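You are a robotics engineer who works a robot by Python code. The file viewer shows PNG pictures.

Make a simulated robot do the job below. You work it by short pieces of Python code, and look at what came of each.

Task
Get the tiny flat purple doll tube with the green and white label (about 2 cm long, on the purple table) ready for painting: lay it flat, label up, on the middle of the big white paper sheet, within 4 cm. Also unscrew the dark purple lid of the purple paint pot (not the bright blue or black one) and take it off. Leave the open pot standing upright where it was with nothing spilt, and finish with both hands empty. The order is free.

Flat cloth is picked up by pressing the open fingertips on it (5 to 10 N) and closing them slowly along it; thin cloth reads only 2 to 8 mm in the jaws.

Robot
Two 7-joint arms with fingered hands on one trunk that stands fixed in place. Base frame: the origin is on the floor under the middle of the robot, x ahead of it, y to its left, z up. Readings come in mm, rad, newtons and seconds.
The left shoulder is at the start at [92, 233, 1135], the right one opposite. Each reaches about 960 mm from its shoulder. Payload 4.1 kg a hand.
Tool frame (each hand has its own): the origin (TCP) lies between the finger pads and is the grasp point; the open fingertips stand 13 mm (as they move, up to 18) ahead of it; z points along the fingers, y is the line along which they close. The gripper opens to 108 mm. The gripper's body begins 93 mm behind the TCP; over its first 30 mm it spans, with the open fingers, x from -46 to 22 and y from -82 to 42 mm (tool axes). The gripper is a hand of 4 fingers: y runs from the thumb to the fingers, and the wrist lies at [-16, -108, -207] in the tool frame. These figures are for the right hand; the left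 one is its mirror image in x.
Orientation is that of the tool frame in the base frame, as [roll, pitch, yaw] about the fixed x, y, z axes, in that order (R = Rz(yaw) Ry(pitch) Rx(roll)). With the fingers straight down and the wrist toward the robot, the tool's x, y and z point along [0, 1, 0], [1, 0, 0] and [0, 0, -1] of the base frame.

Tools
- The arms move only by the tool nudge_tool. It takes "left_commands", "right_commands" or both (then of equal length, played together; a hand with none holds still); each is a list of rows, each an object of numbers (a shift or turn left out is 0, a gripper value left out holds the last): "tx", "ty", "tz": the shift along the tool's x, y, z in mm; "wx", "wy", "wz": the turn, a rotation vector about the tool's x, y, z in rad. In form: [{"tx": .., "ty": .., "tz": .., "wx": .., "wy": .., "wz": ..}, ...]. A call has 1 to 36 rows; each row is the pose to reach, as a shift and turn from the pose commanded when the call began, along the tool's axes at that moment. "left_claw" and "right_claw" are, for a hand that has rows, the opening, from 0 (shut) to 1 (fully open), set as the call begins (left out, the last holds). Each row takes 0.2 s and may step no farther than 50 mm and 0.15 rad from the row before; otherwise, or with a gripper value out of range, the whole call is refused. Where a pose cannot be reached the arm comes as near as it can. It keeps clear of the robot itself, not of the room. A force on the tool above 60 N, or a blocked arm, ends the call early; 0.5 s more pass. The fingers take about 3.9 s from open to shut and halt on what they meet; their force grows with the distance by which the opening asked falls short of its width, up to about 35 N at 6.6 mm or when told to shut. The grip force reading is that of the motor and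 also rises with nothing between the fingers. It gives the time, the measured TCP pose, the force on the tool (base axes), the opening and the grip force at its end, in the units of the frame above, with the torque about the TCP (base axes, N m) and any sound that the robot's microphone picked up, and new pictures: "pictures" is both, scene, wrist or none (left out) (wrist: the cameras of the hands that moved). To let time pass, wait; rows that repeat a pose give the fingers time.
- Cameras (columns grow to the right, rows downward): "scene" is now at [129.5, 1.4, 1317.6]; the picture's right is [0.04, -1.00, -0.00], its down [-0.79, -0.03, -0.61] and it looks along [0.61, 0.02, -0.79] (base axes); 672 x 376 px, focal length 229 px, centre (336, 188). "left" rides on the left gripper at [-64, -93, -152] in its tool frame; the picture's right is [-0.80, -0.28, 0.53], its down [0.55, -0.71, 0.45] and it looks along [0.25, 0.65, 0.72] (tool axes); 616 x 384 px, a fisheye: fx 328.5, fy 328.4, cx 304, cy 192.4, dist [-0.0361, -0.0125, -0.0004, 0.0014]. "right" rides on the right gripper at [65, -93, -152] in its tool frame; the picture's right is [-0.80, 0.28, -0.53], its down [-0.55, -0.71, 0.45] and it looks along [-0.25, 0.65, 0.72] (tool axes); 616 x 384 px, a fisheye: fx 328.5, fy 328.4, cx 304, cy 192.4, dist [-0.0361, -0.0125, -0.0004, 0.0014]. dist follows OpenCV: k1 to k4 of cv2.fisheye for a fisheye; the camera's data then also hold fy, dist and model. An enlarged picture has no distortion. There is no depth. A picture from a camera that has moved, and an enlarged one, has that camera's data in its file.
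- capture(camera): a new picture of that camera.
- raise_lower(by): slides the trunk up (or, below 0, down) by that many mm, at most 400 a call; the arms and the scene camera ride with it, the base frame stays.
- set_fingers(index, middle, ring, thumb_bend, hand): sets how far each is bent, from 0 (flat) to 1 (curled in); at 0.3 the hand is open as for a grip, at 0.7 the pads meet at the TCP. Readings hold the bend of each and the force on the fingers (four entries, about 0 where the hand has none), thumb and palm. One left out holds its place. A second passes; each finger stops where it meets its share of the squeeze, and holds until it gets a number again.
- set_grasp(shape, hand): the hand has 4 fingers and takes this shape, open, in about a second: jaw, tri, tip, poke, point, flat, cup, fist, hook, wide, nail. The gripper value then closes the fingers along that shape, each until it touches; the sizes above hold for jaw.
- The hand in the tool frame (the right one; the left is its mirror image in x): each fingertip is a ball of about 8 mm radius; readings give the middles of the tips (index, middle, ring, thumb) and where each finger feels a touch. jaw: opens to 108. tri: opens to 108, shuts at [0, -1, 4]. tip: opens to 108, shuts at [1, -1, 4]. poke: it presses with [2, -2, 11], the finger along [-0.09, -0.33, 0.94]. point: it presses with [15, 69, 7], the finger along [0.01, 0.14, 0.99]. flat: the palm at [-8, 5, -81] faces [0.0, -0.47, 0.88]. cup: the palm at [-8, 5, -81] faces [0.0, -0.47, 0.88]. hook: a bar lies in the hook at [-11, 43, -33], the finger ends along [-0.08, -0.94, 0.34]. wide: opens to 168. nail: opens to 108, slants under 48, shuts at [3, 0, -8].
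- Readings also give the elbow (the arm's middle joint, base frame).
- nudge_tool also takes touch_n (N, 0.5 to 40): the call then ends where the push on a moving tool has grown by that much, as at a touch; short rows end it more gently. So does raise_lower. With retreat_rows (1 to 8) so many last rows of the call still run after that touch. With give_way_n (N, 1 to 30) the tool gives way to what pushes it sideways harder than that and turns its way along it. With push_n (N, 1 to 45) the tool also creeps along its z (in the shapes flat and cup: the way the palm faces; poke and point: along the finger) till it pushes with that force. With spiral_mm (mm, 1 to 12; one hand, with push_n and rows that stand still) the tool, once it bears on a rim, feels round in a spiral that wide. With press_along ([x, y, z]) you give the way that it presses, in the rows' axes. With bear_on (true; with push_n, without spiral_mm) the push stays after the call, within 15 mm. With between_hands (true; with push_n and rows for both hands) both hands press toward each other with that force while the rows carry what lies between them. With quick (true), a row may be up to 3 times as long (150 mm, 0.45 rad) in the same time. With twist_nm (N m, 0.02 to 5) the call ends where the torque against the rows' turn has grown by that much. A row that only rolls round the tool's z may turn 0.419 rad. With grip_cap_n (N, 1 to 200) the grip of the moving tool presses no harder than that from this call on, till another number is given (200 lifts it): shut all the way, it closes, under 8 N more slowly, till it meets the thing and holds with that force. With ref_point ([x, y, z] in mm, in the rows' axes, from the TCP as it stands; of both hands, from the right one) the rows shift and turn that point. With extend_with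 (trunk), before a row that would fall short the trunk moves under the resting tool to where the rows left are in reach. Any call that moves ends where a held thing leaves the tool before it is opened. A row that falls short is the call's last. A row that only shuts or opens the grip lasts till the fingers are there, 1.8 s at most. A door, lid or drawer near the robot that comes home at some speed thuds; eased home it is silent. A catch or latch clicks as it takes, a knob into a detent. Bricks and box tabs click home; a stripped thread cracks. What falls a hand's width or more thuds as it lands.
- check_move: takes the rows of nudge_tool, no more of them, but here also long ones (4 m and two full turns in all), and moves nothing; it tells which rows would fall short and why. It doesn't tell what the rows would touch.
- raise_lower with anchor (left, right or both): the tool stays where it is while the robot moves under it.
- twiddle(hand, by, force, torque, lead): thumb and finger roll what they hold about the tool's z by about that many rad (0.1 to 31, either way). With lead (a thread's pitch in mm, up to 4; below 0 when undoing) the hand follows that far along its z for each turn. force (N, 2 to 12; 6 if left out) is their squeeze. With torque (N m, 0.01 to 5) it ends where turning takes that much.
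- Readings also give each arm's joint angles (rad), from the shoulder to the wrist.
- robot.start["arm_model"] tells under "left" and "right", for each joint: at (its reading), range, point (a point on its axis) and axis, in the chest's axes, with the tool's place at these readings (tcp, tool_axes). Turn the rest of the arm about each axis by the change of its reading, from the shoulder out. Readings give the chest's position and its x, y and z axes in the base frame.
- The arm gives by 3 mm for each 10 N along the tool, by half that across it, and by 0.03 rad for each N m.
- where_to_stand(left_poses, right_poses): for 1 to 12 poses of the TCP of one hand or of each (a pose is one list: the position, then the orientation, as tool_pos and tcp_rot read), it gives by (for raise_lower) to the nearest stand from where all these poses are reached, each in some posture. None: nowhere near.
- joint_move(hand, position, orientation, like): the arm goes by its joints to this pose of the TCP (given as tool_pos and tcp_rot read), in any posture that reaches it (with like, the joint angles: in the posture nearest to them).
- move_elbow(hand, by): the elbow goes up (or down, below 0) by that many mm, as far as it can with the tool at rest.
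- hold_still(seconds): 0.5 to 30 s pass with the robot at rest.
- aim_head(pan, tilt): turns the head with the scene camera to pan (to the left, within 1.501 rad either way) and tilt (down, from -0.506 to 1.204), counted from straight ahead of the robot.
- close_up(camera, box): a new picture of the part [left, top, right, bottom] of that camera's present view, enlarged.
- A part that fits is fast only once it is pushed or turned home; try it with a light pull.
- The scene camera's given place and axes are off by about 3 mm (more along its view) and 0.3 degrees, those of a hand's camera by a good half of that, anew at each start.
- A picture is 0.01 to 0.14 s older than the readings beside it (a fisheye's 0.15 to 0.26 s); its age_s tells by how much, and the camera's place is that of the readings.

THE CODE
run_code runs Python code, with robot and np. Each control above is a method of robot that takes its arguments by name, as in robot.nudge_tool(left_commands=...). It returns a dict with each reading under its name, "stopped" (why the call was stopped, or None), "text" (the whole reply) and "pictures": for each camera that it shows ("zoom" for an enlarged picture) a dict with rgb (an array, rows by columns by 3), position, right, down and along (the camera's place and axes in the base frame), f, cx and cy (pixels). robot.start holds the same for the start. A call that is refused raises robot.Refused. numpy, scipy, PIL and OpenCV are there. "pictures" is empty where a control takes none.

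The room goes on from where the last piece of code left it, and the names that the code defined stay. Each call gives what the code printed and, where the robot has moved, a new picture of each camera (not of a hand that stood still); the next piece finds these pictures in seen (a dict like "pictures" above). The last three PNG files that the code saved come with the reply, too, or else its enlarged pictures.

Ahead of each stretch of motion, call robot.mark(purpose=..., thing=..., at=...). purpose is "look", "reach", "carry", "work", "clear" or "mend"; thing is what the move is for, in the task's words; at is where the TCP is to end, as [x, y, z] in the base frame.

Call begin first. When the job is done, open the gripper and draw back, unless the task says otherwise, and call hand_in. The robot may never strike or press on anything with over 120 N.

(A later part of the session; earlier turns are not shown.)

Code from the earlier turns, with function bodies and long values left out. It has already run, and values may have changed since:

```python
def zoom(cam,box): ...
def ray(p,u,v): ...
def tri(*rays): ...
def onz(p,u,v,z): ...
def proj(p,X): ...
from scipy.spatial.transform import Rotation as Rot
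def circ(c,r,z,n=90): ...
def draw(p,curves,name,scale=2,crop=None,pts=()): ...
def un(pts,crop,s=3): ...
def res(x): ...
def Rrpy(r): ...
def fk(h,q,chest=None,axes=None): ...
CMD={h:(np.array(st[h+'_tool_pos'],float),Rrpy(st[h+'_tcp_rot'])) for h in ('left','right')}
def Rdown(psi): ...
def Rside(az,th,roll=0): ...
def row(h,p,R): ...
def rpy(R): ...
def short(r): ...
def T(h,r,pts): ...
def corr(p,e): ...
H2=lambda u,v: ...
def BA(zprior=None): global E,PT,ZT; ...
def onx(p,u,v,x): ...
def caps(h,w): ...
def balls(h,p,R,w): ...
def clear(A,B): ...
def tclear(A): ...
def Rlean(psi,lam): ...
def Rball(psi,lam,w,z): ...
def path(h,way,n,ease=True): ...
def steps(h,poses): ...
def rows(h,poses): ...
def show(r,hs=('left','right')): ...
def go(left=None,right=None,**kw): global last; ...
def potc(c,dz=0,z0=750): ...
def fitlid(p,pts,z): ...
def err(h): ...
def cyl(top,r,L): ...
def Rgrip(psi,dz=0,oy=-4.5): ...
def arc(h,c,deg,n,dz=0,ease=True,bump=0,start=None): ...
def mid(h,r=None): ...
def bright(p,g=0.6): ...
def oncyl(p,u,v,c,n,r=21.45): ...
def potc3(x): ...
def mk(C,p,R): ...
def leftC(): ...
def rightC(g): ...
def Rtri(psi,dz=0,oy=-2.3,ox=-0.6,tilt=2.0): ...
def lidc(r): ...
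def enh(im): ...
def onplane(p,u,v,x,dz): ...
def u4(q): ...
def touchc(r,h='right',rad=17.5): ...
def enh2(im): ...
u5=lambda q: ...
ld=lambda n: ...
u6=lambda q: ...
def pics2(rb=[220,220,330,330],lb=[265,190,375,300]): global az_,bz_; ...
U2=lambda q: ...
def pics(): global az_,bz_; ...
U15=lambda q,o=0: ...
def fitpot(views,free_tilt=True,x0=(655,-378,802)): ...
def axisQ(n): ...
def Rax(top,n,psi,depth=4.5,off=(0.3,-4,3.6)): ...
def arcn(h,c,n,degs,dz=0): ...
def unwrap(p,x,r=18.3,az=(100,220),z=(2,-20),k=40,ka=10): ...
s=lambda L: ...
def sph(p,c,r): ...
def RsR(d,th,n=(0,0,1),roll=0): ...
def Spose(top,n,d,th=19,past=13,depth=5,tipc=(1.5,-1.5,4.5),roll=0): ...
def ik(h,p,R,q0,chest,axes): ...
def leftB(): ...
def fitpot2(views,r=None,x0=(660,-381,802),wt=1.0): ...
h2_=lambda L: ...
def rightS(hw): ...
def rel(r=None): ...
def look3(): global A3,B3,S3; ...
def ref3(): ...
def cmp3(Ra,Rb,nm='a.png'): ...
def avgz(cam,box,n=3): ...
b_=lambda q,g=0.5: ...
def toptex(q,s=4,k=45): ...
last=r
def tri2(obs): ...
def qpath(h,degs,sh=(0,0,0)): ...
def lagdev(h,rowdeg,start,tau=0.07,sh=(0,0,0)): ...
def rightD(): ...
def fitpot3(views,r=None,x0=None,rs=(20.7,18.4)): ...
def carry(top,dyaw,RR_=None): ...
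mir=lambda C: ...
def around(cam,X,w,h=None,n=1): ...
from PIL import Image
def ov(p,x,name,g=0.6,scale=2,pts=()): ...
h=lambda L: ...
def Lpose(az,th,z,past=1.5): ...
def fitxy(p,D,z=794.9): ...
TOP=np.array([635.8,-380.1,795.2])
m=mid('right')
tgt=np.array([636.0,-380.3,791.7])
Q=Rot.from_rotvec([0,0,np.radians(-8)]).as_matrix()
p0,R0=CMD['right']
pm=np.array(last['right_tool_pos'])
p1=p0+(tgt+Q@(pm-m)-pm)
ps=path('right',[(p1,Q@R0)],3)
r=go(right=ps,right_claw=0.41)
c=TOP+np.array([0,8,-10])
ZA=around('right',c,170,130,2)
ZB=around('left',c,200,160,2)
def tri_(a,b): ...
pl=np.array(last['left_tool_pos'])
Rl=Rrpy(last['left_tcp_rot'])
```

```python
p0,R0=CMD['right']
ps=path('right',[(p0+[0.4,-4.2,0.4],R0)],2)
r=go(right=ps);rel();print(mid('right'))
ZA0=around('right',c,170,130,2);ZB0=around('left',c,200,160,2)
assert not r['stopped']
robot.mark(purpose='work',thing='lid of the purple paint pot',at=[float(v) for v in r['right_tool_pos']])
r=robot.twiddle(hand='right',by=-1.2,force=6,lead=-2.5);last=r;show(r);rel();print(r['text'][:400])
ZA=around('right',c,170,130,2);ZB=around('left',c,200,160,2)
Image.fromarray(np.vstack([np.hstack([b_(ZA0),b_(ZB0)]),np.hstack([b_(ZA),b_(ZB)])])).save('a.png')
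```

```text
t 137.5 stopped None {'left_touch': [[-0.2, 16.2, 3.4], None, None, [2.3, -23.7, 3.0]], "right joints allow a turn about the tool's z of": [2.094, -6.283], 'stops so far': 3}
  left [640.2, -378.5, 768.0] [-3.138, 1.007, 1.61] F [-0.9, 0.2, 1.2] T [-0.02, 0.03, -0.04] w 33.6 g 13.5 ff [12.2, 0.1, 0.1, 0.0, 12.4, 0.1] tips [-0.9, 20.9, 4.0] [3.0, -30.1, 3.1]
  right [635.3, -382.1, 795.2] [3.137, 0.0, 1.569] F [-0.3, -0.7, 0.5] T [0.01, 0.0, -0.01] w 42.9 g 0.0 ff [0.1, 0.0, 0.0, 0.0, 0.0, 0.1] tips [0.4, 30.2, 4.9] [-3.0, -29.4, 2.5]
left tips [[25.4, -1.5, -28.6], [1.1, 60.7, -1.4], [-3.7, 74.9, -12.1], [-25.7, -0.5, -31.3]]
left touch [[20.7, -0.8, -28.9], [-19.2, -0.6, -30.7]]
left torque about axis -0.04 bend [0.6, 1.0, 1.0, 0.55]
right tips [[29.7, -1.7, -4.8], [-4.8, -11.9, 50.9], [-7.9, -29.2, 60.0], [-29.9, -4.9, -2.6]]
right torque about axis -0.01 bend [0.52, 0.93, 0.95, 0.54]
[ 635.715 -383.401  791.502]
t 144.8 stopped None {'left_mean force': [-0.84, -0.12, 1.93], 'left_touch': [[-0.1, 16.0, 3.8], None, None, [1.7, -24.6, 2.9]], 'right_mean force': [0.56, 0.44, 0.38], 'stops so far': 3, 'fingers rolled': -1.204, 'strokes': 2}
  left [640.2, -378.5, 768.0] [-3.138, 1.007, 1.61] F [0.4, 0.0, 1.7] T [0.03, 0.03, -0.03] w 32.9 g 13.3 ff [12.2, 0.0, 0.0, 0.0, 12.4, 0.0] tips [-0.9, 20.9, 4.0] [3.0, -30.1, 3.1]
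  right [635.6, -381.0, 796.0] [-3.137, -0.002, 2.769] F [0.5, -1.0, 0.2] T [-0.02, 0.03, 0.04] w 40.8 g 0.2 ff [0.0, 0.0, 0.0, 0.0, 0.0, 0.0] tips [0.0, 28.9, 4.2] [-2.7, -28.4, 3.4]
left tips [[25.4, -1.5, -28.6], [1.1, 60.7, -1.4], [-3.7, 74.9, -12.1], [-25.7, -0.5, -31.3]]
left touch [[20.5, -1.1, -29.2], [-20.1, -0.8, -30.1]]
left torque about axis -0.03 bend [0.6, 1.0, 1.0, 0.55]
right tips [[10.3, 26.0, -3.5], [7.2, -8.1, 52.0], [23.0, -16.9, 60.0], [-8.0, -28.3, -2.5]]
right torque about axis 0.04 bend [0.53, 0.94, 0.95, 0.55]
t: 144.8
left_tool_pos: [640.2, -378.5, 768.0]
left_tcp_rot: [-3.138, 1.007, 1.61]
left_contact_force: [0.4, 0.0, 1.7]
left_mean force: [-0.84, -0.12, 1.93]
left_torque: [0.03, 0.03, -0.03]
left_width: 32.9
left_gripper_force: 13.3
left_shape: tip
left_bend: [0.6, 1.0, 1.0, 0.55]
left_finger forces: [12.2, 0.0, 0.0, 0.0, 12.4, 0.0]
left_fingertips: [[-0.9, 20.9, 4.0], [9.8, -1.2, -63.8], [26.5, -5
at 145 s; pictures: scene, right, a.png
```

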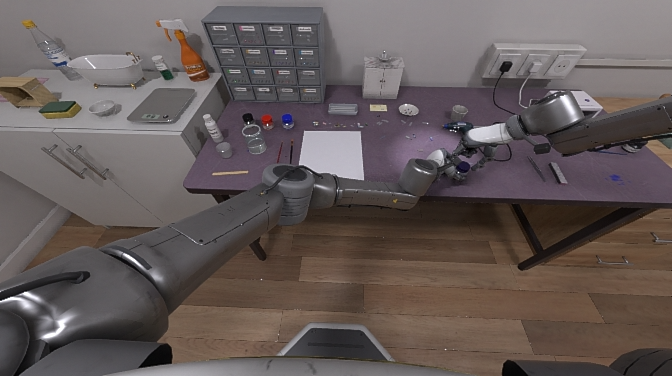

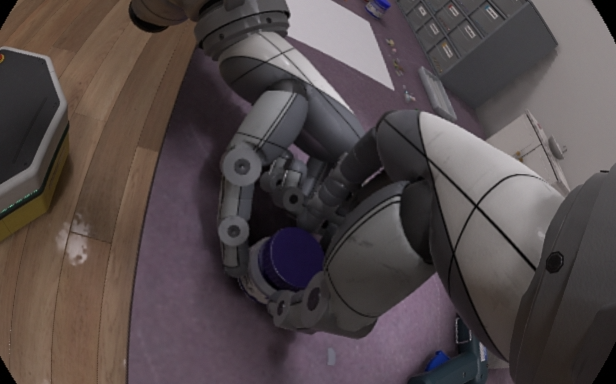

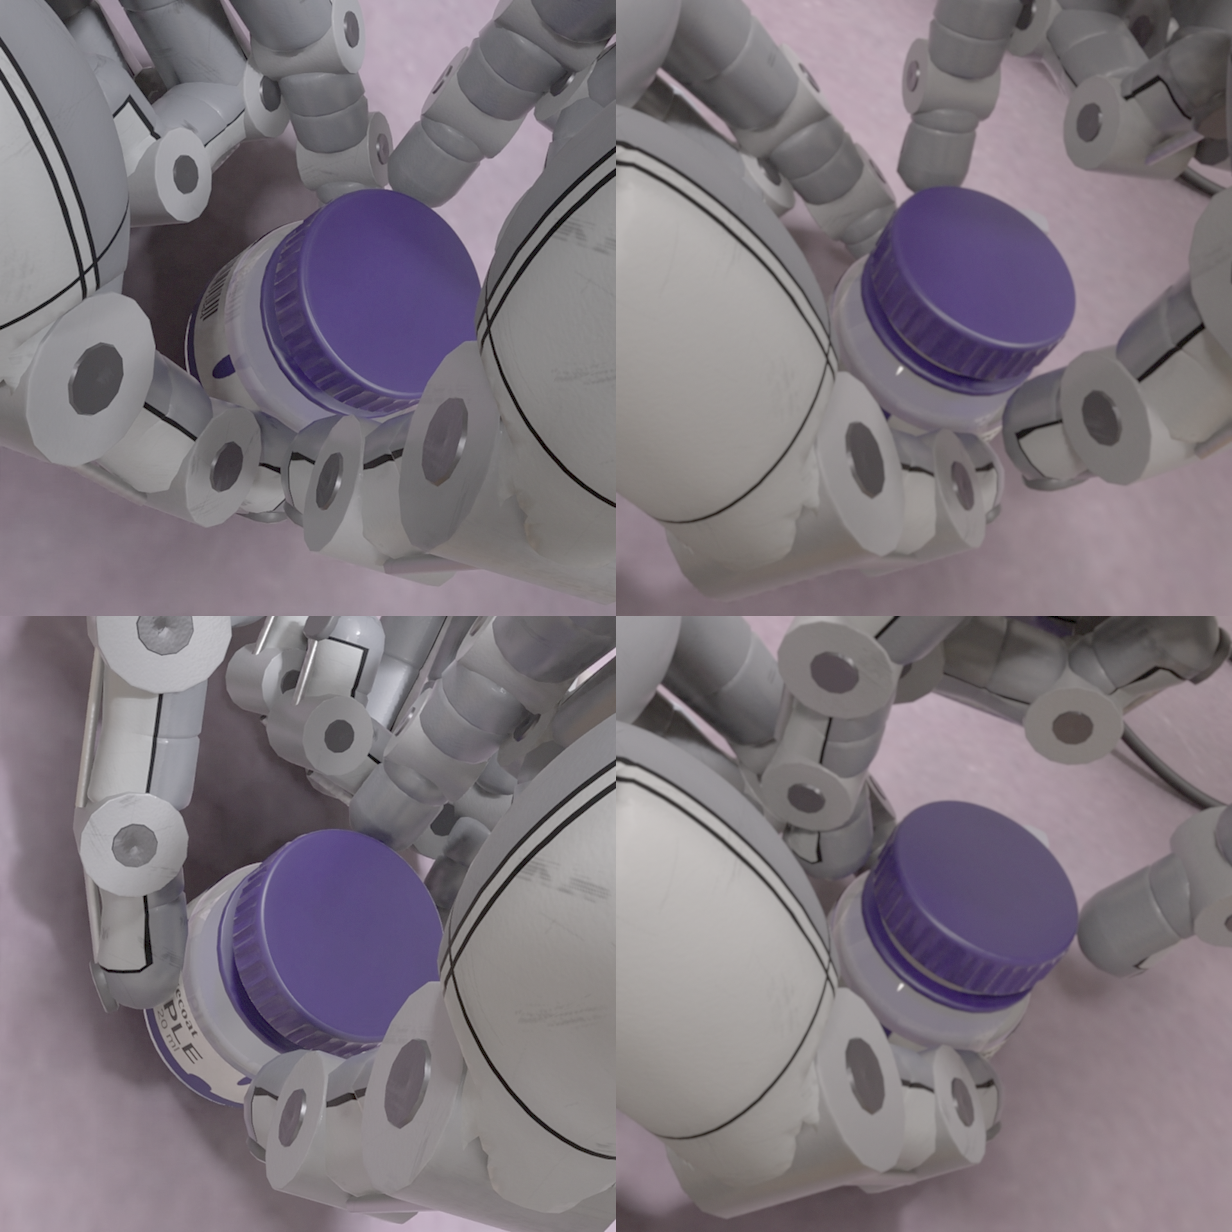

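```python
print(r['text'])
CMD['right']=(np.array(r['right_tool_pos']),Rrpy(r['right_tcp_rot']))
print(robot.check_move(right_commands=[dict(tx=0)])['text'])
ZS=around('scene',TOP+[0,0,100],260,200,1);Image.fromarray(b_(ZS,0.7)).save('s.png')
```

```text
t: 144.8
left_tool_pos: [640.2, -378.5, 768.0]
left_tcp_rot: [-3.138, 1.007, 1.61]
left_contact_force: [0.4, 0.0, 1.7]
left_mean force: [-0.84, -0.12, 1.93]
left_torque: [0.03, 0.03, -0.03]
left_width: 32.9
left_gripper_force: 13.3
left_shape: tip
left_bend: [0.6, 1.0, 1.0, 0.55]
left_finger forces: [12.2, 0.0, 0.0, 0.0, 12.4, 0.0]
left_fingertips: [[-0.9, 20.9, 4.0], [9.8, -1.2, -63.8], [26.5, -5.5, -70.2], [3.0, -30.1, 3.1]]
left_touch: [[-0.1, 16.0, 3.8], -, -, [1.7, -24.6, 2.9]]
left_joint angles: [1.143, -0.089, -1.541, 0.951, -0.113, -0.49, 2.737]
left_elbow: [400.5, 111.5, 941.3]
right_tool_pos: [635.6, -381.0, 796.0]
right_tcp_rot: [-3.137, -0.002, 2.769]
right_contact_force: [0.5, -1.0, 0.2]
right_mean force: [0.56, 0.44, 0.38]
right_torque: [-0.02, 0.03, 0.04]
right_width: 40.8
right_gripper_force: 0.2
right_shape: tip
right_bend: [0.53, 0.94, 0.95, 0.55]
right_finger forces: [0.0, 0.0, 0.0, 0.0, 0.0, 0.0]
right_fingertips: [[0.0, 28.9, 4.2], [-9.4, -4.3, -51.2], [-27.3, -6.7, -59.2], [-2.7, -28.4, 3.4]]
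right_joint angles: [1.688, 1.19, -2.543, 1.457, 0.236, 0.66, 1.093]
right_elbow: [349.1, -502.7, 1223.4]
trunk travel left (down, up): [-618.0, 322.0]
chest position: [4.7, -2.3, 1111.9]
chest axes: [[1.0, 0.0, -0.0043], [0.0, 1.0, 0.0025], [0.0043, -0.0025, 1.0]]
head pan, tilt: [0.038, 0.909]
stops so far: 3
fingers rolled: -1.204
strokes: 2
every row is in reach
right fingertips at the last pose, as now bent (base frame): [[647.0, -354.0, 790.0], [643.0, -388.0, 847.0], [659.0, -398.0, 855.0], [627.0, -409.0, 792.0]]
at 145 s; pictures: scene, s.png
```

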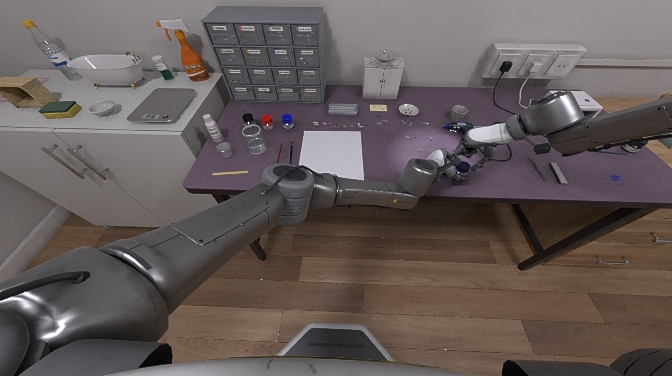

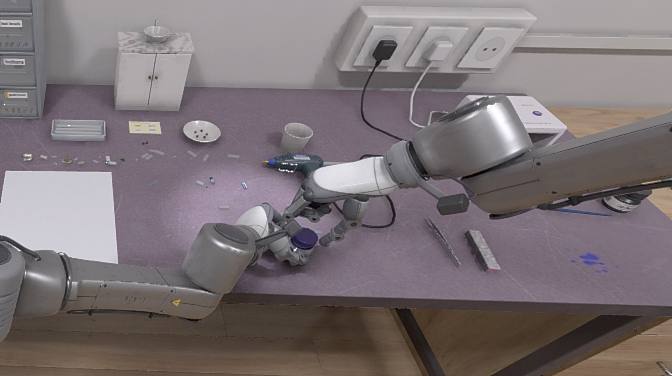

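```python
ch=last['chest position'];ax=last['chest axes']
pl=np.array(last['left_tool_pos']);Rl=Rrpy(last['left_tcp_rot'])
def cylpts(c,r_,L):
    a=np.linspace(0,6.283,28,endpoint=False);P=[]
    for dx in np.linspace(0,L,8): P+=[np.array(c)+[dx,r_*np.cos(t),r_*np.sin(t)] for t in a]
    for rr in (0.3,0.65): P+=[np.array(c)+[0,rr*r_*np.cos(t),rr*r_*np.sin(t)] for t in a]
    return P
JL=[('tIP',(-9.4,-42.3,-22.4),9,21),('tMCP',(-13.7,-47.5,-57.8),12,26),('iPIP',(-13.9,35.4,-37.8),8,20),('iDIP',(-10.6,28.3,-12.9),7,18),('mDIP',(1,-4,-45.6),7,18),('mPIP',(0,22.4,-36.4),8,20)]
PP=[];NN=[]
for nm,c_,r_,L in JL:
    P=cylpts(c_,r_,L);PP+=P;NN+=[nm]*len(P)
LJ=(pl+np.array(PP)@Rl.T,np.zeros(len(PP)),NN)
LK=mk([('imid',(-1.6,28.3,-12.9),(-4,35.4,-37.8),7.5),('tmid',(1,-42.3,-22.4),(-1,-47.5,-57.8),9),('tdist',(3,-30,3),(1,-42.3,-22.4),8.5),('mmid',(10,-4,-45.6),(10,22.4,-36.4),7.5),('iprox',(-4,35.4,-37.8),(-9,32,-82),9)]+[c_ for c_ in mir(rightS(30)) if c_[0] in('tmeta','palm1','palm2','base','cam')],pl,Rl)
def Pinch(psi,z,cxy=None,off=(-1.3,0,3.8)):
    R=Rdown(psi);cxy=TOP[:2] if cxy is None else cxy;return np.r_[cxy,z]-R@np.array(off),R
q=np.array(last['right_joint angles'])
for psi in list(range(70,150,10))+list(range(60,-25,-10)):
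    if psi==60:q=np.array(last['right_joint angles'])
    p,R=Pinch(psi,792.5);q,e=ik('right',p,R,q,ch,ax)
    print(psi,[ (clear(mk(rightS(hw),p+[0,0,dz],R),LJ),clear(mk(rightS(hw),p+[0,0,dz],R),LK)) for hw,dz in((26.3,0),(29,3))],q.round(2),round(e,3))
for psi in (100,115,125,135):
    print(psi,short(robot.check_move(right_commands=rows('right',[Pinch(a,792.5) for a in np.linspace(72,psi,8)]))))
```

```text
70 [((5.5, 'itip', 'mDIP'), (6.1, 'itip', 'mmid')), ((5.0, 'itip', 'mDIP'), (5.7, 'itip', 'mmid'))] [ 1.68  1.18 -2.54  1.44  0.24  0.69  1.08] 0.0
80 [((3.4, 'itip', 'mDIP'), (5.8, 'itip', 'mmid')), ((2.9, 'itip', 'mDIP'), (5.2, 'itip', 'mmid'))] [ 1.66  1.13 -2.54  1.34  0.19  0.84  1.  ] 0.0
90 [((2.7, 'itip', 'mDIP'), (6.2, 'itip', 'mmid')), ((2.3, 'itip', 'mDIP'), (5.4, 'itip', 'mmid'))] [ 1.64  1.08 -2.55  1.24  0.15  0.99  0.91] 0.0
100 [((3.6, 'itip', 'mDIP'), (3.6, 'idip', 'tmeta')), ((2.9, 'itip', 'mDIP'), (2.6, 'idip', 'tmeta'))] [ 1.62  1.03 -2.55  1.14  0.11  1.12  0.81] 0.0
110 [((5.9, 'itip', 'mDIP'), (1.2, 'idip', 'tmeta')), ((5.2, 'itip', 'mDIP'), (-0.0, 'idip', 'tmeta'))] [ 1.6   0.98 -2.56  1.05  0.06  1.25  0.71] 0.0
120 [((8.2, 'idip', 'tMCP'), (0.8, 'idip', 'tmeta')), ((6.7, 'idip', 'tMCP'), (-0.5, 'idip', 'tmeta'))] [ 1.59  0.93 -2.57  0.96  0.01  1.36  0.6 ] 0.0
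130 [((5.9, 'itip', 'tIP'), (2.5, 'idip', 'tmeta')), ((5.3, 'idip', 'tMCP'), (1.4, 'idip', 'tmeta'))] [ 1.57  0.88 -2.57  0.88 -0.05  1.46  0.48] 0.0
140 [((2.6, 'itip', 'tIP'), (5.9, 'idip', 'tmeta')), ((2.2, 'itip', 'tIP'), (5.1, 'idip', 'tmeta'))] [ 1.56  0.84 -2.57  0.81 -0.12  1.54  0.37] 0.0
60 [((4.5, 'itip', 'mPIP'), (7.1, 'itip', 'mmid')), ((4.3, 'itip', 'mPIP'), (6.8, 'itip', 'mmid'))] [ 1.69  1.22 -2.53  1.53  0.28  0.52  1.15] 0.0
50 [((3.4, 'idip', 'iPIP'), (5.5, 'idip', 'iprox')), ((4.1, 'idip', 'iPIP'), (5.5, 'idip', 'iprox'))] [ 1.7   1.26 -2.5   1.63  0.33  0.35  1.23] 0.0
40 [((1.0, 'idip', 'iPIP'), (4.1, 'itip', 'imid')), ((2.1, 'itip', 'iPIP'), (3.8, 'itip', 'imid'))] [ 1.69  1.3  -2.46  1.71  0.37  0.18  1.3 ] 0.0
30 [((0.8, 'itip', 'iDIP'), (2.8, 'itip', 'imid')), ((2.2, 'itip', 'iDIP'), (2.9, 'itip', 'imid'))] [ 1.66  1.34 -2.4   1.79  0.4  -0.    1.38] 0.0
20 [((-0.4, 'itip', 'iDIP'), (2.9, 'itip', 'imid')), ((1.4, 'itip', 'iDIP'), (3.5, 'itip', 'imid'))] [ 1.63  1.36 -2.33  1.86  0.41 -0.18  1.49] 0.0
10 [((0.9, 'itip', 'iDIP'), (4.0, 'itip', 'imid')), ((3.2, 'itip', 'iDIP'), (5.3, 'itip', 'imid'))] [ 1.6   1.36 -2.28  1.91  0.42 -0.35  1.62] 0.0
0 [((3.2, 'itip', 'iDIP'), (4.9, 'cam', 'cam')), ((5.8, 'itip', 'iDIP'), (7.5, 'cam', 'cam'))] [ 1.59  1.35 -2.25  1.95  0.44 -0.51  1.75] 0.0
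-10 [((2.3, 'ttip', 'tIP'), (0.1, 'cam', 'cam')), ((4.1, 'ttip', 'tIP'), (2.9, 'cam', 'cam'))] [ 1.59  1.33 -2.23  1.99  0.49 -0.67  1.88] 0.0
-20 [((-0.1, 'ttip', 'tIP'), (3.9, 'ttip', 'tdist')), ((1.4, 'ttip', 'tIP'), (5.0, 'ttip', 'tmid'))] [ 1.6   1.3  -2.22  2.01  0.55 -0.81  2.  ] 0.0
100 {}
115 {}
125 {}
135 {}
at 145 s; pictures: scene
```

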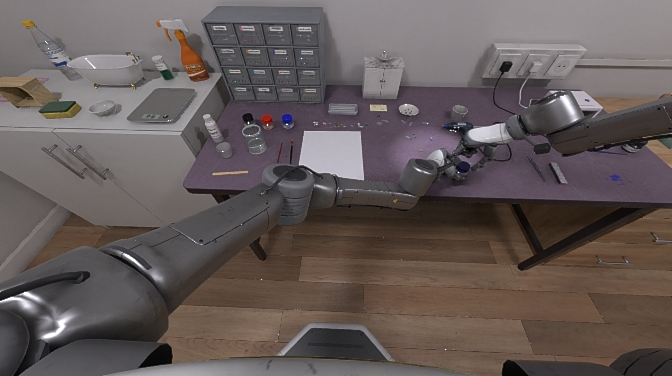

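```python
robot.mark(purpose='work',thing='lid of the purple paint pot',at=[636.,-380.,797.])
p0,R0=CMD['right']
r=go(right=[(p0+[-0.8,0.8,0.4],R0)]*2,right_claw=0,grip_cap_n=8);rel()
assert not r['stopped']
print(mid('right'),err('right'))
```

```text
t 145.7 stopped None {'left_touch': [[-0.5, 16.0, 4.2], None, None, [1.6, -25.3, 3.2]], 'right_touch': [[-0.3, 18.0, 5.2], None, None, [-2.6, -19.7, 2.5]], "right joints allow a turn about the tool's z of": [3.316, -5.061], 'stops so far': 3}
  left [640.1, -378.7, 768.0] [-3.138, 1.007, 1.61] F [-0.5, 0.6, 1.7] T [0.0, 0.03, 0.0] w 32.9 g 13.0 ff [12.1, 0.0, 0.2, 0.0, 12.6, 0.0] tips [-0.3, 19.4, 4.6] [3.0, -30.1, 3.1]
  right [634.6, -379.2, 796.2] [-3.137, -0.002, 2.769] F [1.1, 0.7, 0.3] T [0.03, -0.01, -0.01] w 32.1 g 8.2 ff [6.5, 0.0, 0.0, 0.0, 5.6, 0.0] tips [-0.2, 23.8, 4.8] [-1.3, -24.1, 3.0]
left tips [[23.8, -1.9, -29.4], [1.0, 60.5, -1.4], [-3.8, 74.7, -12.1], [-25.8, -0.7, -31.3]]
left touch [[20.4, -1.8, -29.1], [-20.9, -1.4, -30.2]]
left torque about axis 0.0 bend [0.6, 1.0, 1.0, 0.55]
right tips [[7.6, 23.0, -3.9], [6.3, -6.1, 54.7], [21.5, -14.7, 63.6], [-8.8, -22.0, -1.9]]
right touch [[5.6, 17.5, -4.3], [-6.0, -18.4, -1.4]]
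right torque about axis -0.01 bend [0.58, 0.94, 0.97, 0.57]
[ 635.23  -379.627  792.299] [-0.2  1.  -0.2]
at 146 s; pictures: scene, right
```

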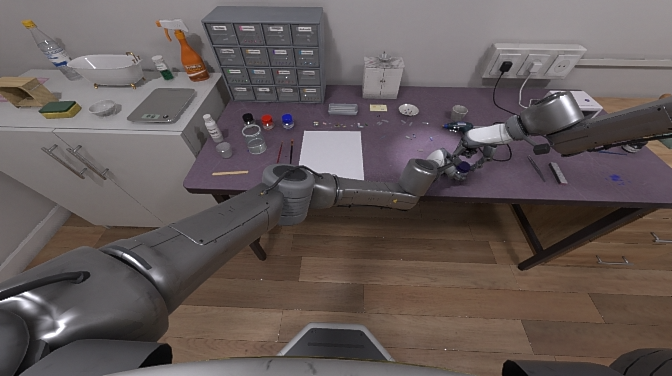

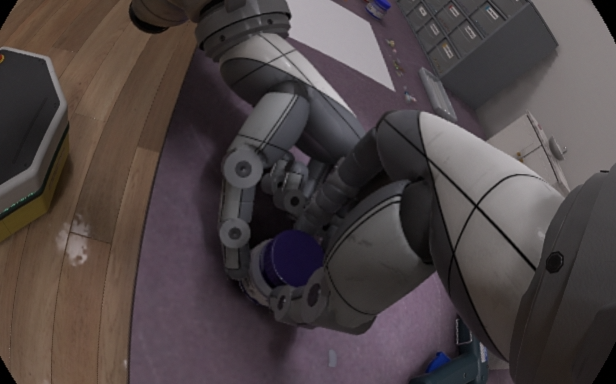

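```python
def cax():
    p0,R0=CMD['right'];return p0+R0@np.array([-1.0,-0.5,3.8])
def snap(nm='a.png'):
    global ZA,ZB,ZA0,ZB0
    ZA0,ZB0=ZA,ZB
    ZA=around('right',c,170,130,2);ZB=around('left',c,200,160,2)
    Image.fromarray(np.vstack([np.hstack([b_(ZA0),b_(ZB0)]),np.hstack([b_(ZA),b_(ZB)])])).save(nm)
u=np.arange(1,10)/9;u=0.75*u+0.25*(u*u*(3-2*u))
ps=arcn('right',cax(),(0,0,1),60*u,dz=0.55)
print(steps('right',ps))
r=go(right=ps,twist_nm=0.35);rel();print(mid('right'),err('right'));snap()
```

```text
(np.float64(0.16151626764319005), np.float64(0.1307201332769418))
t 148.0 stopped None {'left_touch': [[0.3, 16.5, 3.3], None, None, [2.3, -24.1, 2.6]], 'right_touch': [[-0.7, 18.0, 4.6], None, None, [-1.2, -19.3, 1.6]], "right joints allow a turn about the tool's z of": [4.887, -4.014], 'stops so far': 3}
  left [640.3, -378.7, 768.0] [-3.138, 1.008, 1.61] F [0.9, -1.0, 2.6] T [0.01, 0.01, 0.03] w 33.1 g 13.1 ff [13.0, 0.0, 0.1, 0.0, 12.4, 0.0] tips [0.6, 20.7, 4.8] [3.0, -30.1, 3.1]
  right [636.0, -381.5, 795.5] [-3.139, 0.005, -2.472] F [-1.4, 1.2, 1.3] T [0.03, 0.03, -0.04] w 31.3 g 7.9 ff [7.8, 0.0, 0.0, 0.0, 6.9, 0.0] tips [-0.4, 23.1, 3.9] [-1.3, -24.1, 3.0]
left tips [[25.3, -1.6, -30.3], [1.2, 60.5, -1.4], [-3.6, 74.7, -12.1], [-25.6, -0.7, -31.3]]
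left touch [[21.1, -0.6, -29.2], [-19.6, -0.4, -30.5]]
left torque about axis 0.02 bend [0.6, 1.0, 1.0, 0.55]
right tips [[-13.8, 17.0, -3.7], [7.6, 3.0, 63.2], [23.5, 13.2, 71.0], [16.2, -19.5, -2.6]]
right touch [[-10.4, 13.2, -4.3], [13.1, -15.8, -1.2]]
right torque about axis -0.04 bend [0.58, 1.0, 1.0, 0.58]
[ 636.996 -381.361  792.056] [ 1.562 -0.241 -1.45 ]
at 148 s; pictures: scene, right, a.png
```

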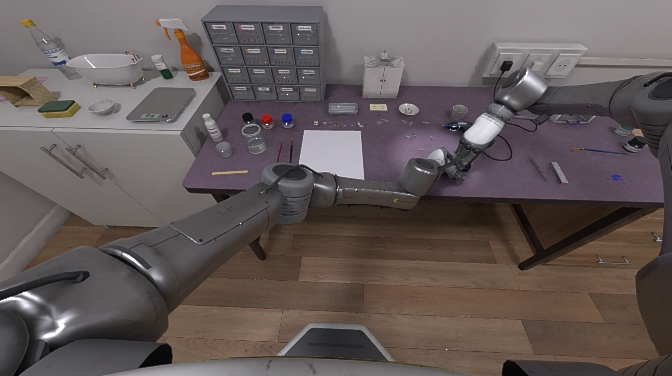

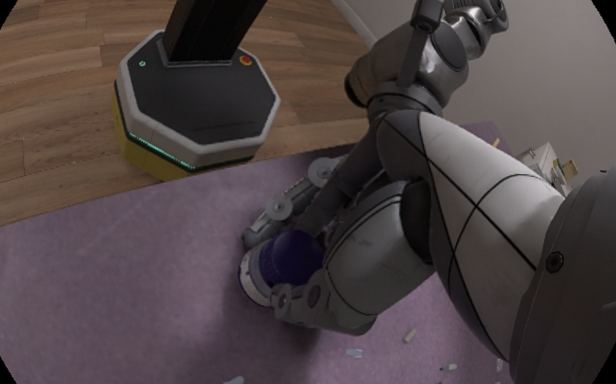

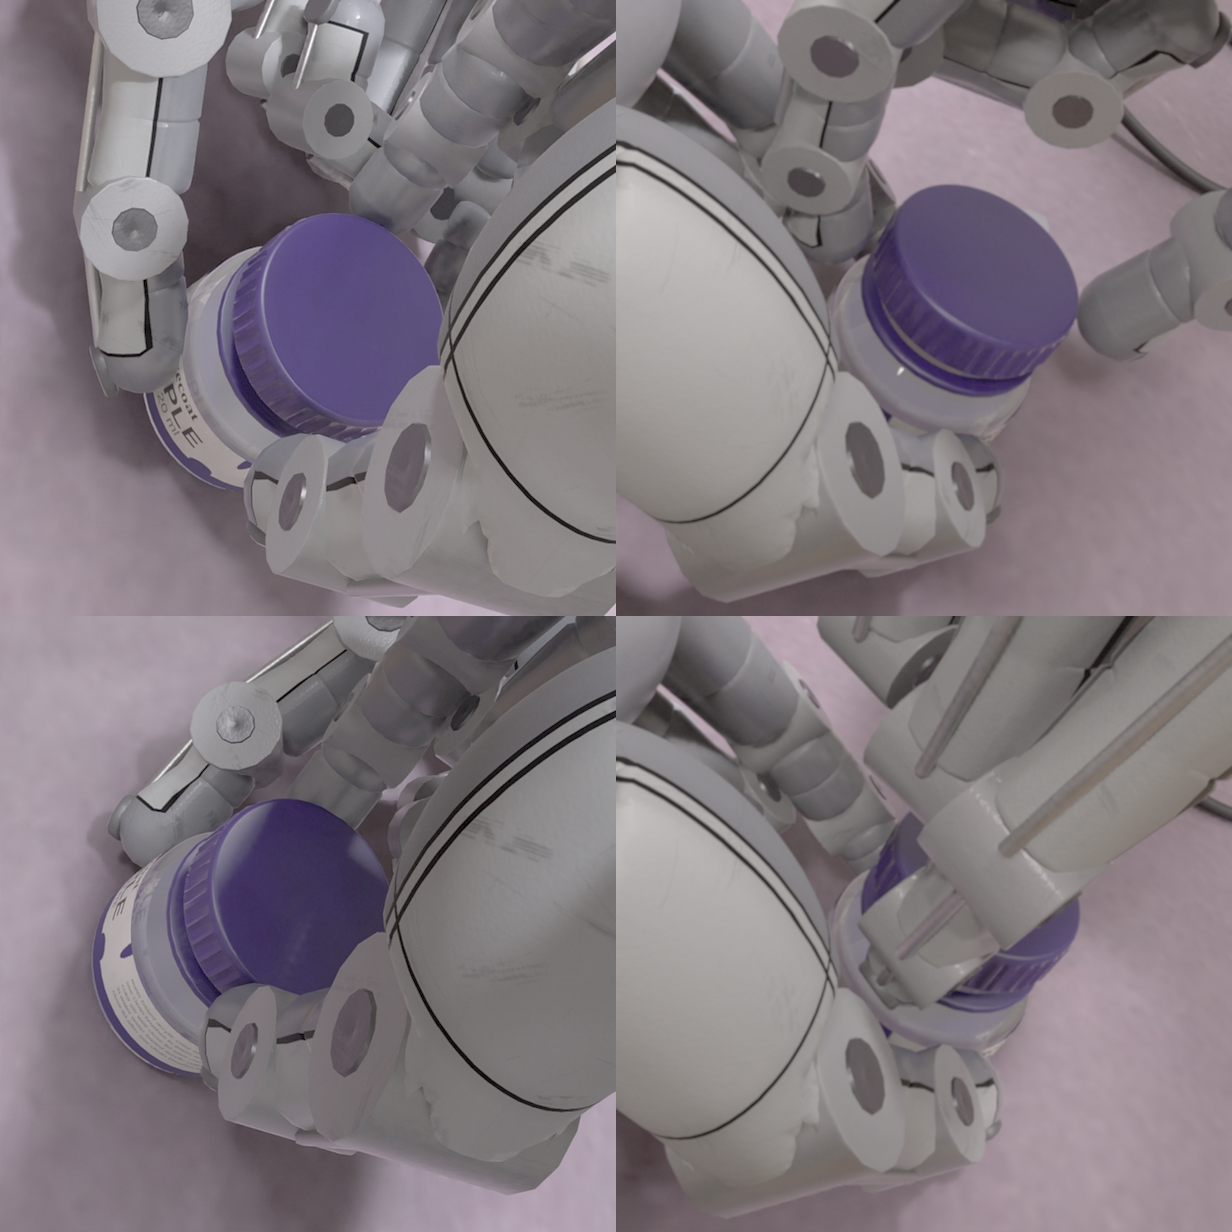

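```python
def psi_now(): y=CMD['right'][1][:,1];return np.degrees(np.arctan2(y[1],y[0]))
def back(z,psi1=0,cxy=(636.0,-380.6)):
    a0=psi_now();c0=cax();N=18;u=np.arange(1,N+1)/N;u=0.75*u+0.25*(u*u*(3-2*u))
    off=(-1.0,-0.5,3.8);p0,R0=CMD['right']
    ps=[(p0,R0)]
    for s in u:
        a=a0+(psi1-a0)*s;zz=c0[2]+(z-c0[2])*min(1,s*3)+2.5*min(1,s*5)*np.clip((a-psi1)/14,0,1)
        ps.append(Pinch(a,zz,c0[:2]+(np.array(cxy)-c0[:2])*s,off))
    return ps
ps=back(793.6);print(steps('right',ps),short(robot.check_move(right_commands=rows('right',ps))))
robot.mark(purpose='work',thing='lid of the purple paint pot',at=[float(v) for v in ps[-1][0]])
r=go(right=ps,right_claw=0.41);rel();print(mid('right'),err('right'));snap()
```

```text
(np.float64(1.1115690451343843), np.float64(0.14014564285927833)) {}
t 153.1 stopped None {'left_touch': [[0.4, 16.0, 3.6], None, None, [2.2, -25.0, 2.9]], "right joints allow a turn about the tool's z of": [2.618, -6.283], 'stops so far': 3}
  left [640.2, -378.5, 767.9] [-3.141, 1.007, 1.607] F [-0.2, 0.8, 1.7] T [-0.02, 0.03, 0.0] w 33.3 g 13.5 ff [12.3, 0.0, 0.0, 0.0, 12.2, 0.0] tips [0.6, 20.7, 4.8] [2.4, -29.8, 3.4]
  right [637.0, -381.3, 796.0] [3.134, -0.004, 1.573] F [-0.6, -0.2, 1.1] T [0.0, 0.01, -0.03] w 43.4 g 0.1 ff [0.0, 0.0, 0.1, 0.0, 0.2, 0.1] tips [0.7, 30.3, 4.7] [-1.9, -30.0, 2.7]
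left tips [[25.2, -1.4, -30.4], [1.1, 60.7, -1.5], [-3.7, 74.9, -12.2], [-25.3, -1.1, -31.1]]
left touch [[20.5, -0.7, -29.6], [-20.5, -0.6, -30.7]]
left torque about axis 0.0 bend [0.6, 1.0, 1.0, 0.55]
right tips [[31.5, -0.4, -3.7], [-3.6, -10.3, 51.4], [-7.6, -27.8, 60.4], [-28.8, -3.2, -2.1]]
right torque about axis -0.03 bend [0.53, 0.93, 0.95, 0.54]
[ 637.179 -381.885  792.299] [ 0.5 -1.7 -1.4]
at 153 s; pictures: scene, right, a.png
```

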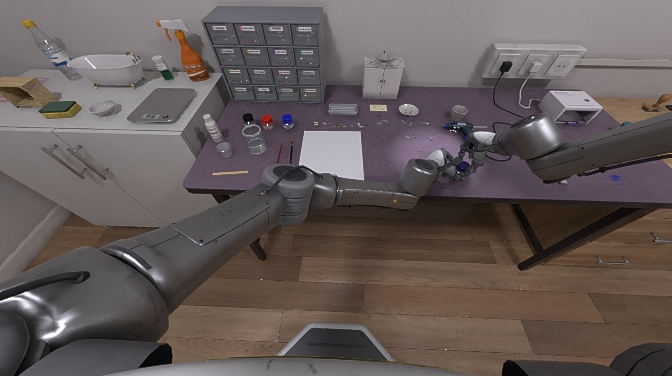

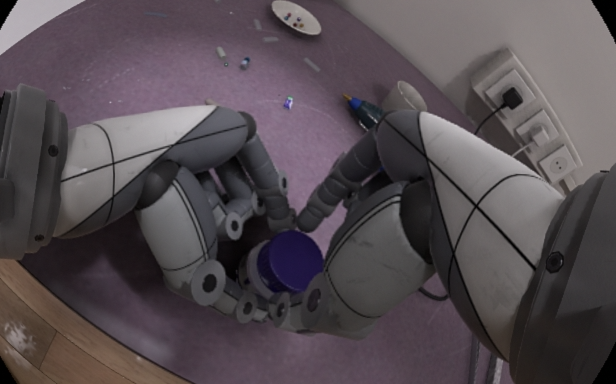

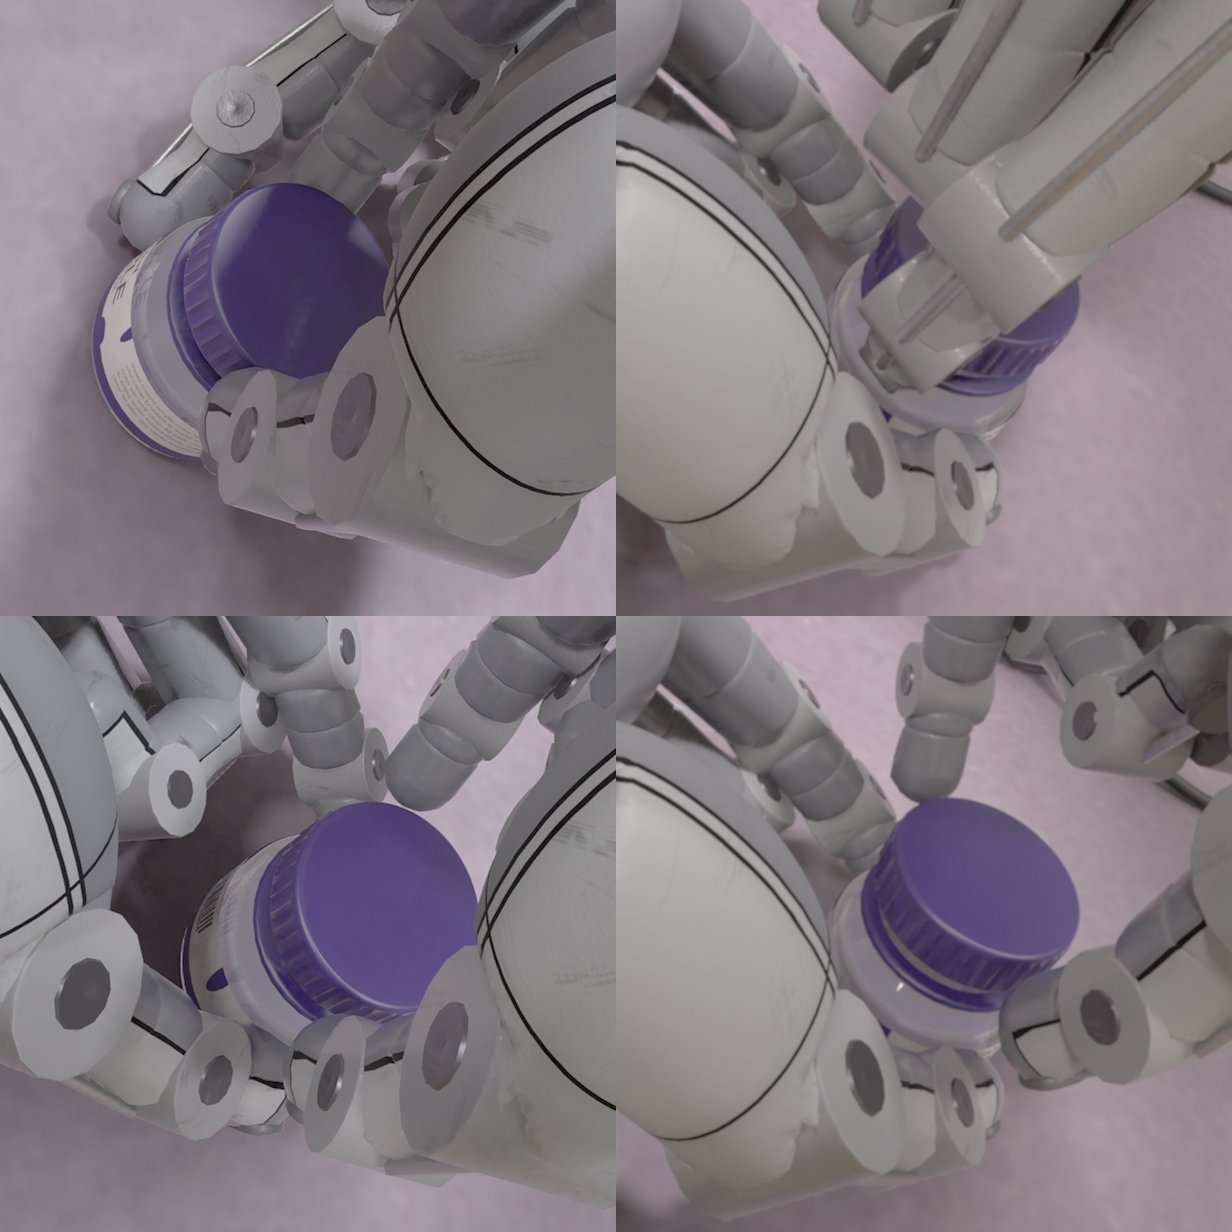

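```python
def stroke(sh,deg=130,dz=1.3):
    p0,R0=CMD['right']
    r=go(right=[(p0+sh,R0)]*2,right_claw=0,grip_cap_n=8)
    assert not r['stopped']
    if min(r['right_finger forces'][0],r['right_finger forces'][4])<3:
        r=go(right=[CMD['right']])
    rel();assert min(r['right_finger forces'][0],r['right_finger forces'][4])>=3
    N=int(np.ceil(deg/7.3));u=np.arange(1,N+1)/N;u=0.75*u+0.25*(u*u*(3-2*u))
    r=go(right=arcn('right',cax(),(0,0,1),deg*u,dz=dz),twist_nm=0.35);rel();print(mid('right'),err('right'))
    assert not r['stopped']
    return r
def pull(dz=3):
    p0,R0=CMD['right']
    r=go(right=[(p0+[0,0,dz*s],R0) for s in (0.35,0.7,1)],touch_n=3.5);rel();print(mid('right'),err('right'));return r
robot.mark(purpose='work',thing='lid of the purple paint pot',at=[636.,-381.,800.])
r=stroke(np.array([-1,0.6,0.9]));r=pull();snap()
```

```text
t 154.0 stopped None {'left_touch': [[-0.2, 15.8, 3.7], None, None, [1.9, -25.3, 3.1]], 'right_touch': [[0.2, 18.7, 3.7], None, None, [-2.1, -19.6, 3.3]], "right joints allow a turn about the tool's z of": [2.618, -6.283], 'stops so far': 3}
  left [640.0, -378.6, 768.0] [-3.141, 1.007, 1.607] F [-0.8, -1.1, 2.3] T [0.0, -0.01, -0.02] w 33.3 g 13.0 ff [11.8, 0.1, 0.0, 0.0, 12.9, 0.0] tips [-0.3, 19.9, 3.5] [2.7, -30.6, 3.1]
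  right [636.7, -379.2, 797.9] [3.138, -0.007, 1.572] F [0.7, 0.2, 0.0] T [0.03, 0.02, -0.02] w 34.8 g 7.9 ff [5.1, 0.0, 0.0, 0.0, 3.9, 0.1] tips [-0.4, 22.8, 3.4] [-1.4, -26.0, 1.4]
left tips [[24.2, -0.9, -28.8], [0.9, 60.6, -1.4], [-3.9, 74.8, -12.1], [-26.3, -0.8, -31.1]]
left touch [[20.1, -1.2, -29.0], [-21.0, -1.0, -30.5]]
left torque about axis -0.02 bend [0.6, 1.0, 1.0, 0.55]
right tips [[23.7, 0.6, -0.6], [-1.9, -8.3, 55.6], [-7.0, -26.7, 64.0], [-25.1, -0.5, 1.2]]
right touch [[19.6, 1.1, -0.9], [-18.7, -1.2, -0.7]]
right torque about axis -0.02 bend [0.58, 0.94, 0.96, 0.55]
t 158.2 stopped None {'left_touch': [[-0.3, 16.0, 4.1], None, None, [2.5, -24.4, 2.9]], 'right_touch': [[-1.6, 17.5, 2.1], None, None, [-1.7, -19.6, 1.8]], "right joints allow a turn about the tool's z of": [4.887, -4.014], 'stops so far': 3}
  left [640.4, -378.3, 767.9] [-3.139, 1.006, 1.612] F [0.4, 1.3, 1.1] T [0.0, 0.02, -0.01] w 33.3 g 12.9 ff [12.9, 0.0, 0.0, 0.0, 12.3, 0.0] tips [-0.4, 20.5, 3.4] [2.2, -29.6, 3.3]
  right [634.5, -380.6, 797.7] [3.14, 0.007, -2.442] F [-1.1, -0.7, -0.2] T [0.0, 0.01, -0.03] w 32.8 g 7.8 ff [7.5, 0.0, 0.0, 0.1, 7.5, 0.0] tips [-0.3, 22.0, 3.8] [-2.3, -26.0, 3.3]
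left tips [[25.2, -0.5, -28.8], [1.1, 60.8, -1.4], [-3.7, 75.0, -12.1], [-24.9, -1.0, -30.9]]
left touch [[20.7, -1.2, -29.3], [-19.7, -0.3, -30.9]]
left torque about axis -0.0 bend [0.6, 1.0, 1.0, 0.55]
right tips [[-15.2, 16.5, -1.3], [6.3, 3.4, 65.7], [21.7, 13.6, 74.4], [17.2, -18.9, -0.8]]
right touch [[-11.3, 13.9, 0.4], [12.6, -14.4, 0.7]]
right torque about axis -0.03 bend [0.59, 1.0, 1.0, 0.56]
[ 636.798 -381.273  794.156] [ 0.587 -0.34  -1.9  ]
t 159.3 stopped None {'left_touch': [[0.7, 16.7, 3.7], None, None, [1.2, -24.7, 2.9]], 'right_touch': [[0.2, 18.1, 3.3], None, None, [-1.9, -18.4, 2.6]], "right joints allow a turn about the tool's z of": [4.887, -4.014], 'stops so far': 3}
  left [640.2, -378.5, 767.8] [-3.141, 1.007, 1.605] F [-0.2, 0.4, 1.0] T [-0.05, -0.02, -0.01] w 33.9 g 13.3 ff [12.8, 0.0, 0.1, 0.1, 12.7, 0.1] tips [-0.4, 20.5, 3.4] [1.6, -30.3, 2.4]
  right [634.5, -380.4, 802.8] [3.14, 0.007, -2.442] F [-0.4, -0.5, 0.0] T [0.01, -0.01, 0.03] w 33.3 g 8.1 ff [6.8, 0.0, 0.1, 0.0, 6.8, 0.1] tips [1.2, 23.1, 3.9] [-2.3, -24.4, 2.6]
left tips [[25.0, -0.8, -28.9], [1.2, 60.7, -1.6], [-3.6, 74.9, -12.3], [-25.8, -0.6, -30.0]]
left touch [[21.2, -0.6, -30.0], [-20.2, -1.0, -30.0]]
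left torque about axis -0.01 bend [0.6, 1.0, 1.0, 0.55]
right tips [[-17.1, 16.6, 3.7], [6.3, 3.6, 70.8], [21.7, 13.8, 79.5], [16.2, -17.5, 5.0]]
right touch [[-13.1, 13.4, 4.3], [12.0, -13.1, 5.0]]
right torque about axis 0.03 bend [0.58, 1.0, 1.0, 0.56]
[ 635.353 -380.525  799.553] [ 0.587 -0.14   0.2  ]
at 159 s; pictures: scene, right, a.png
```

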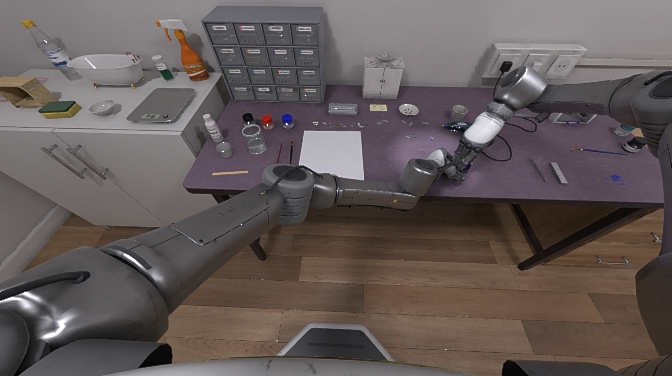

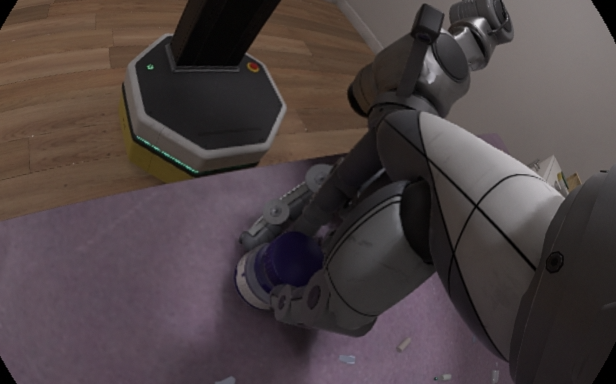

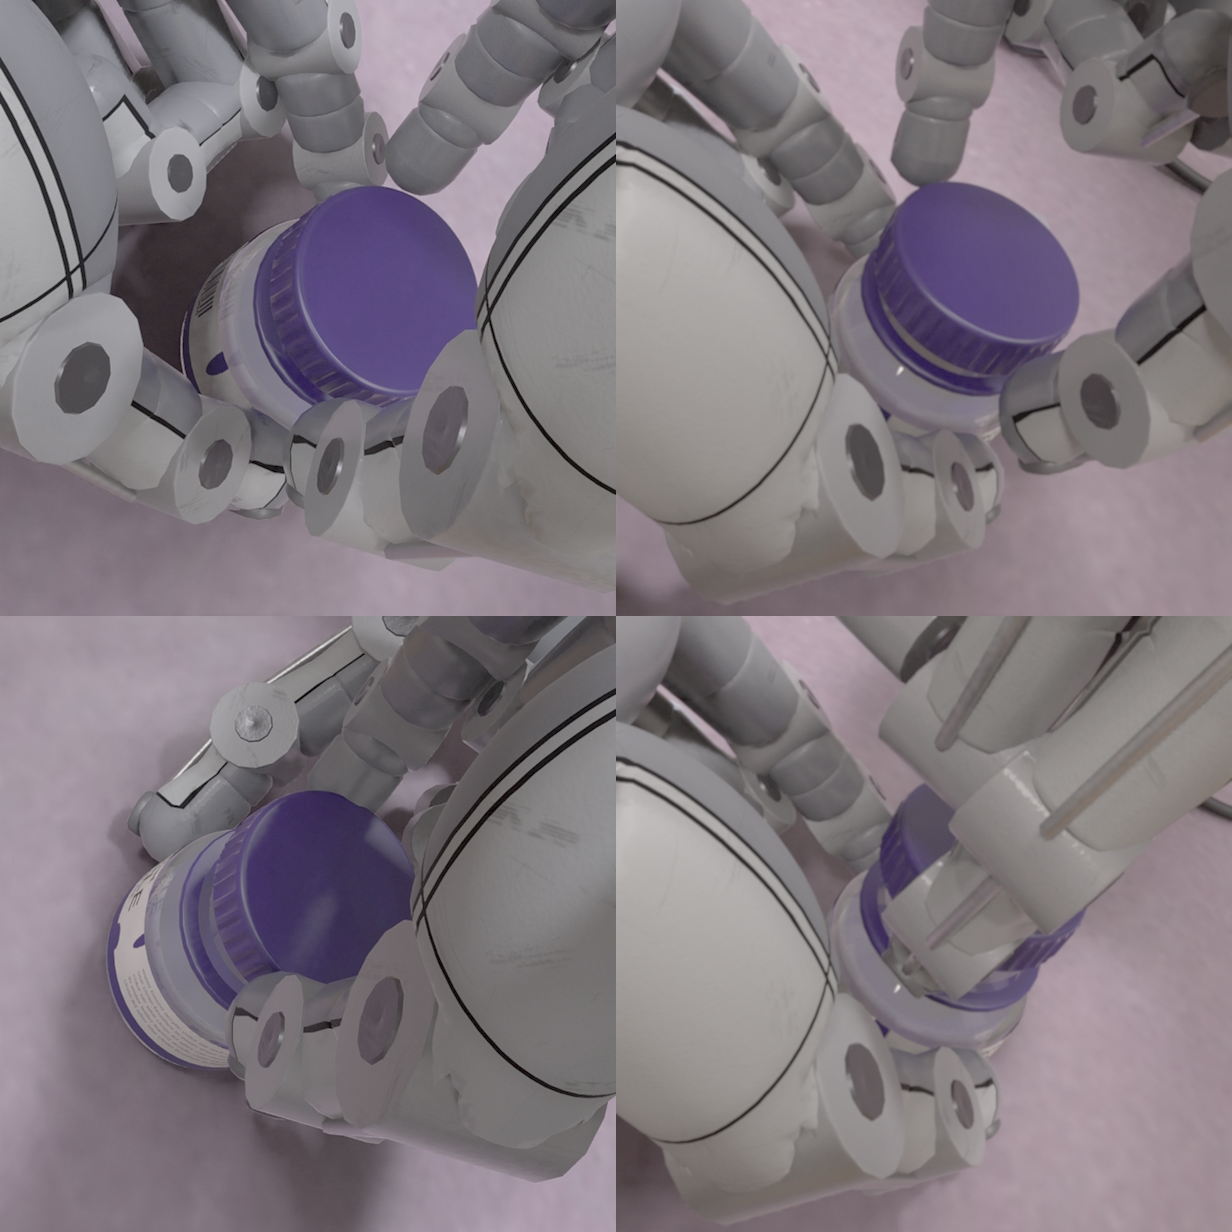

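```python
p0,R0=CMD['right']
ps=[(p0+[0,0,dz],R0) for dz in (3,7,12,17,22,27)]
robot.mark(purpose='carry',thing='lid of the purple paint pot',at=[620.,-455.,762.])
r=go(right=ps,touch_n=3.5);rel();print(mid('right'),err('right'));snap()
```

```text
t 161.0 stopped None {'left_touch': [[-1.6, 16.2, 5.2], None, None, [2.0, -24.5, 3.4]], 'right_touch': [[-0.5, 18.0, 4.6], None, None, [-2.8, -18.3, 2.7]], "right joints allow a turn about the tool's z of": [1.92, -4.014], 'stops so far': 3}
  left [640.4, -378.6, 768.1] [-3.141, 1.007, 1.605] F [-0.2, -0.1, 0.2] T [-0.01, 0.07, 0.02] w 33.5 g 13.7 ff [12.3, 0.0, 0.1, 0.1, 12.3, 0.0] tips [-0.7, 20.9, 5.4] [1.6, -30.3, 2.4]
  right [634.4, -380.7, 828.6] [3.14, 0.007, -2.442] F [0.2, 0.9, 0.0] T [-0.03, 0.01, -0.04] w 32.7 g 8.2 ff [6.8, 0.1, 0.0, 0.0, 6.8, 0.0] tips [1.2, 23.1, 3.9] [-2.3, -25.6, 2.5]
left tips [[25.7, -2.7, -29.4], [1.4, 60.6, -1.3], [-3.4, 74.8, -12.0], [-25.6, -0.7, -29.7]]
left touch [[21.0, -3.2, -28.5], [-19.8, -1.1, -30.6]]
left torque about axis 0.02 bend [0.59, 1.0, 1.0, 0.55]
right tips [[-17.2, 16.3, 29.5], [6.2, 3.3, 96.6], [21.6, 13.5, 105.3], [16.9, -18.7, 30.9]]
right touch [[-12.6, 13.5, 28.8], [12.5, -12.8, 30.7]]
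right torque about axis -0.04 bend [0.58, 1.0, 1.0, 0.57]
[ 635.64  -381.284  825.402] [ 0.487 -0.44  -1.   ]
at 161 s; pictures: scene, right, a.png
```

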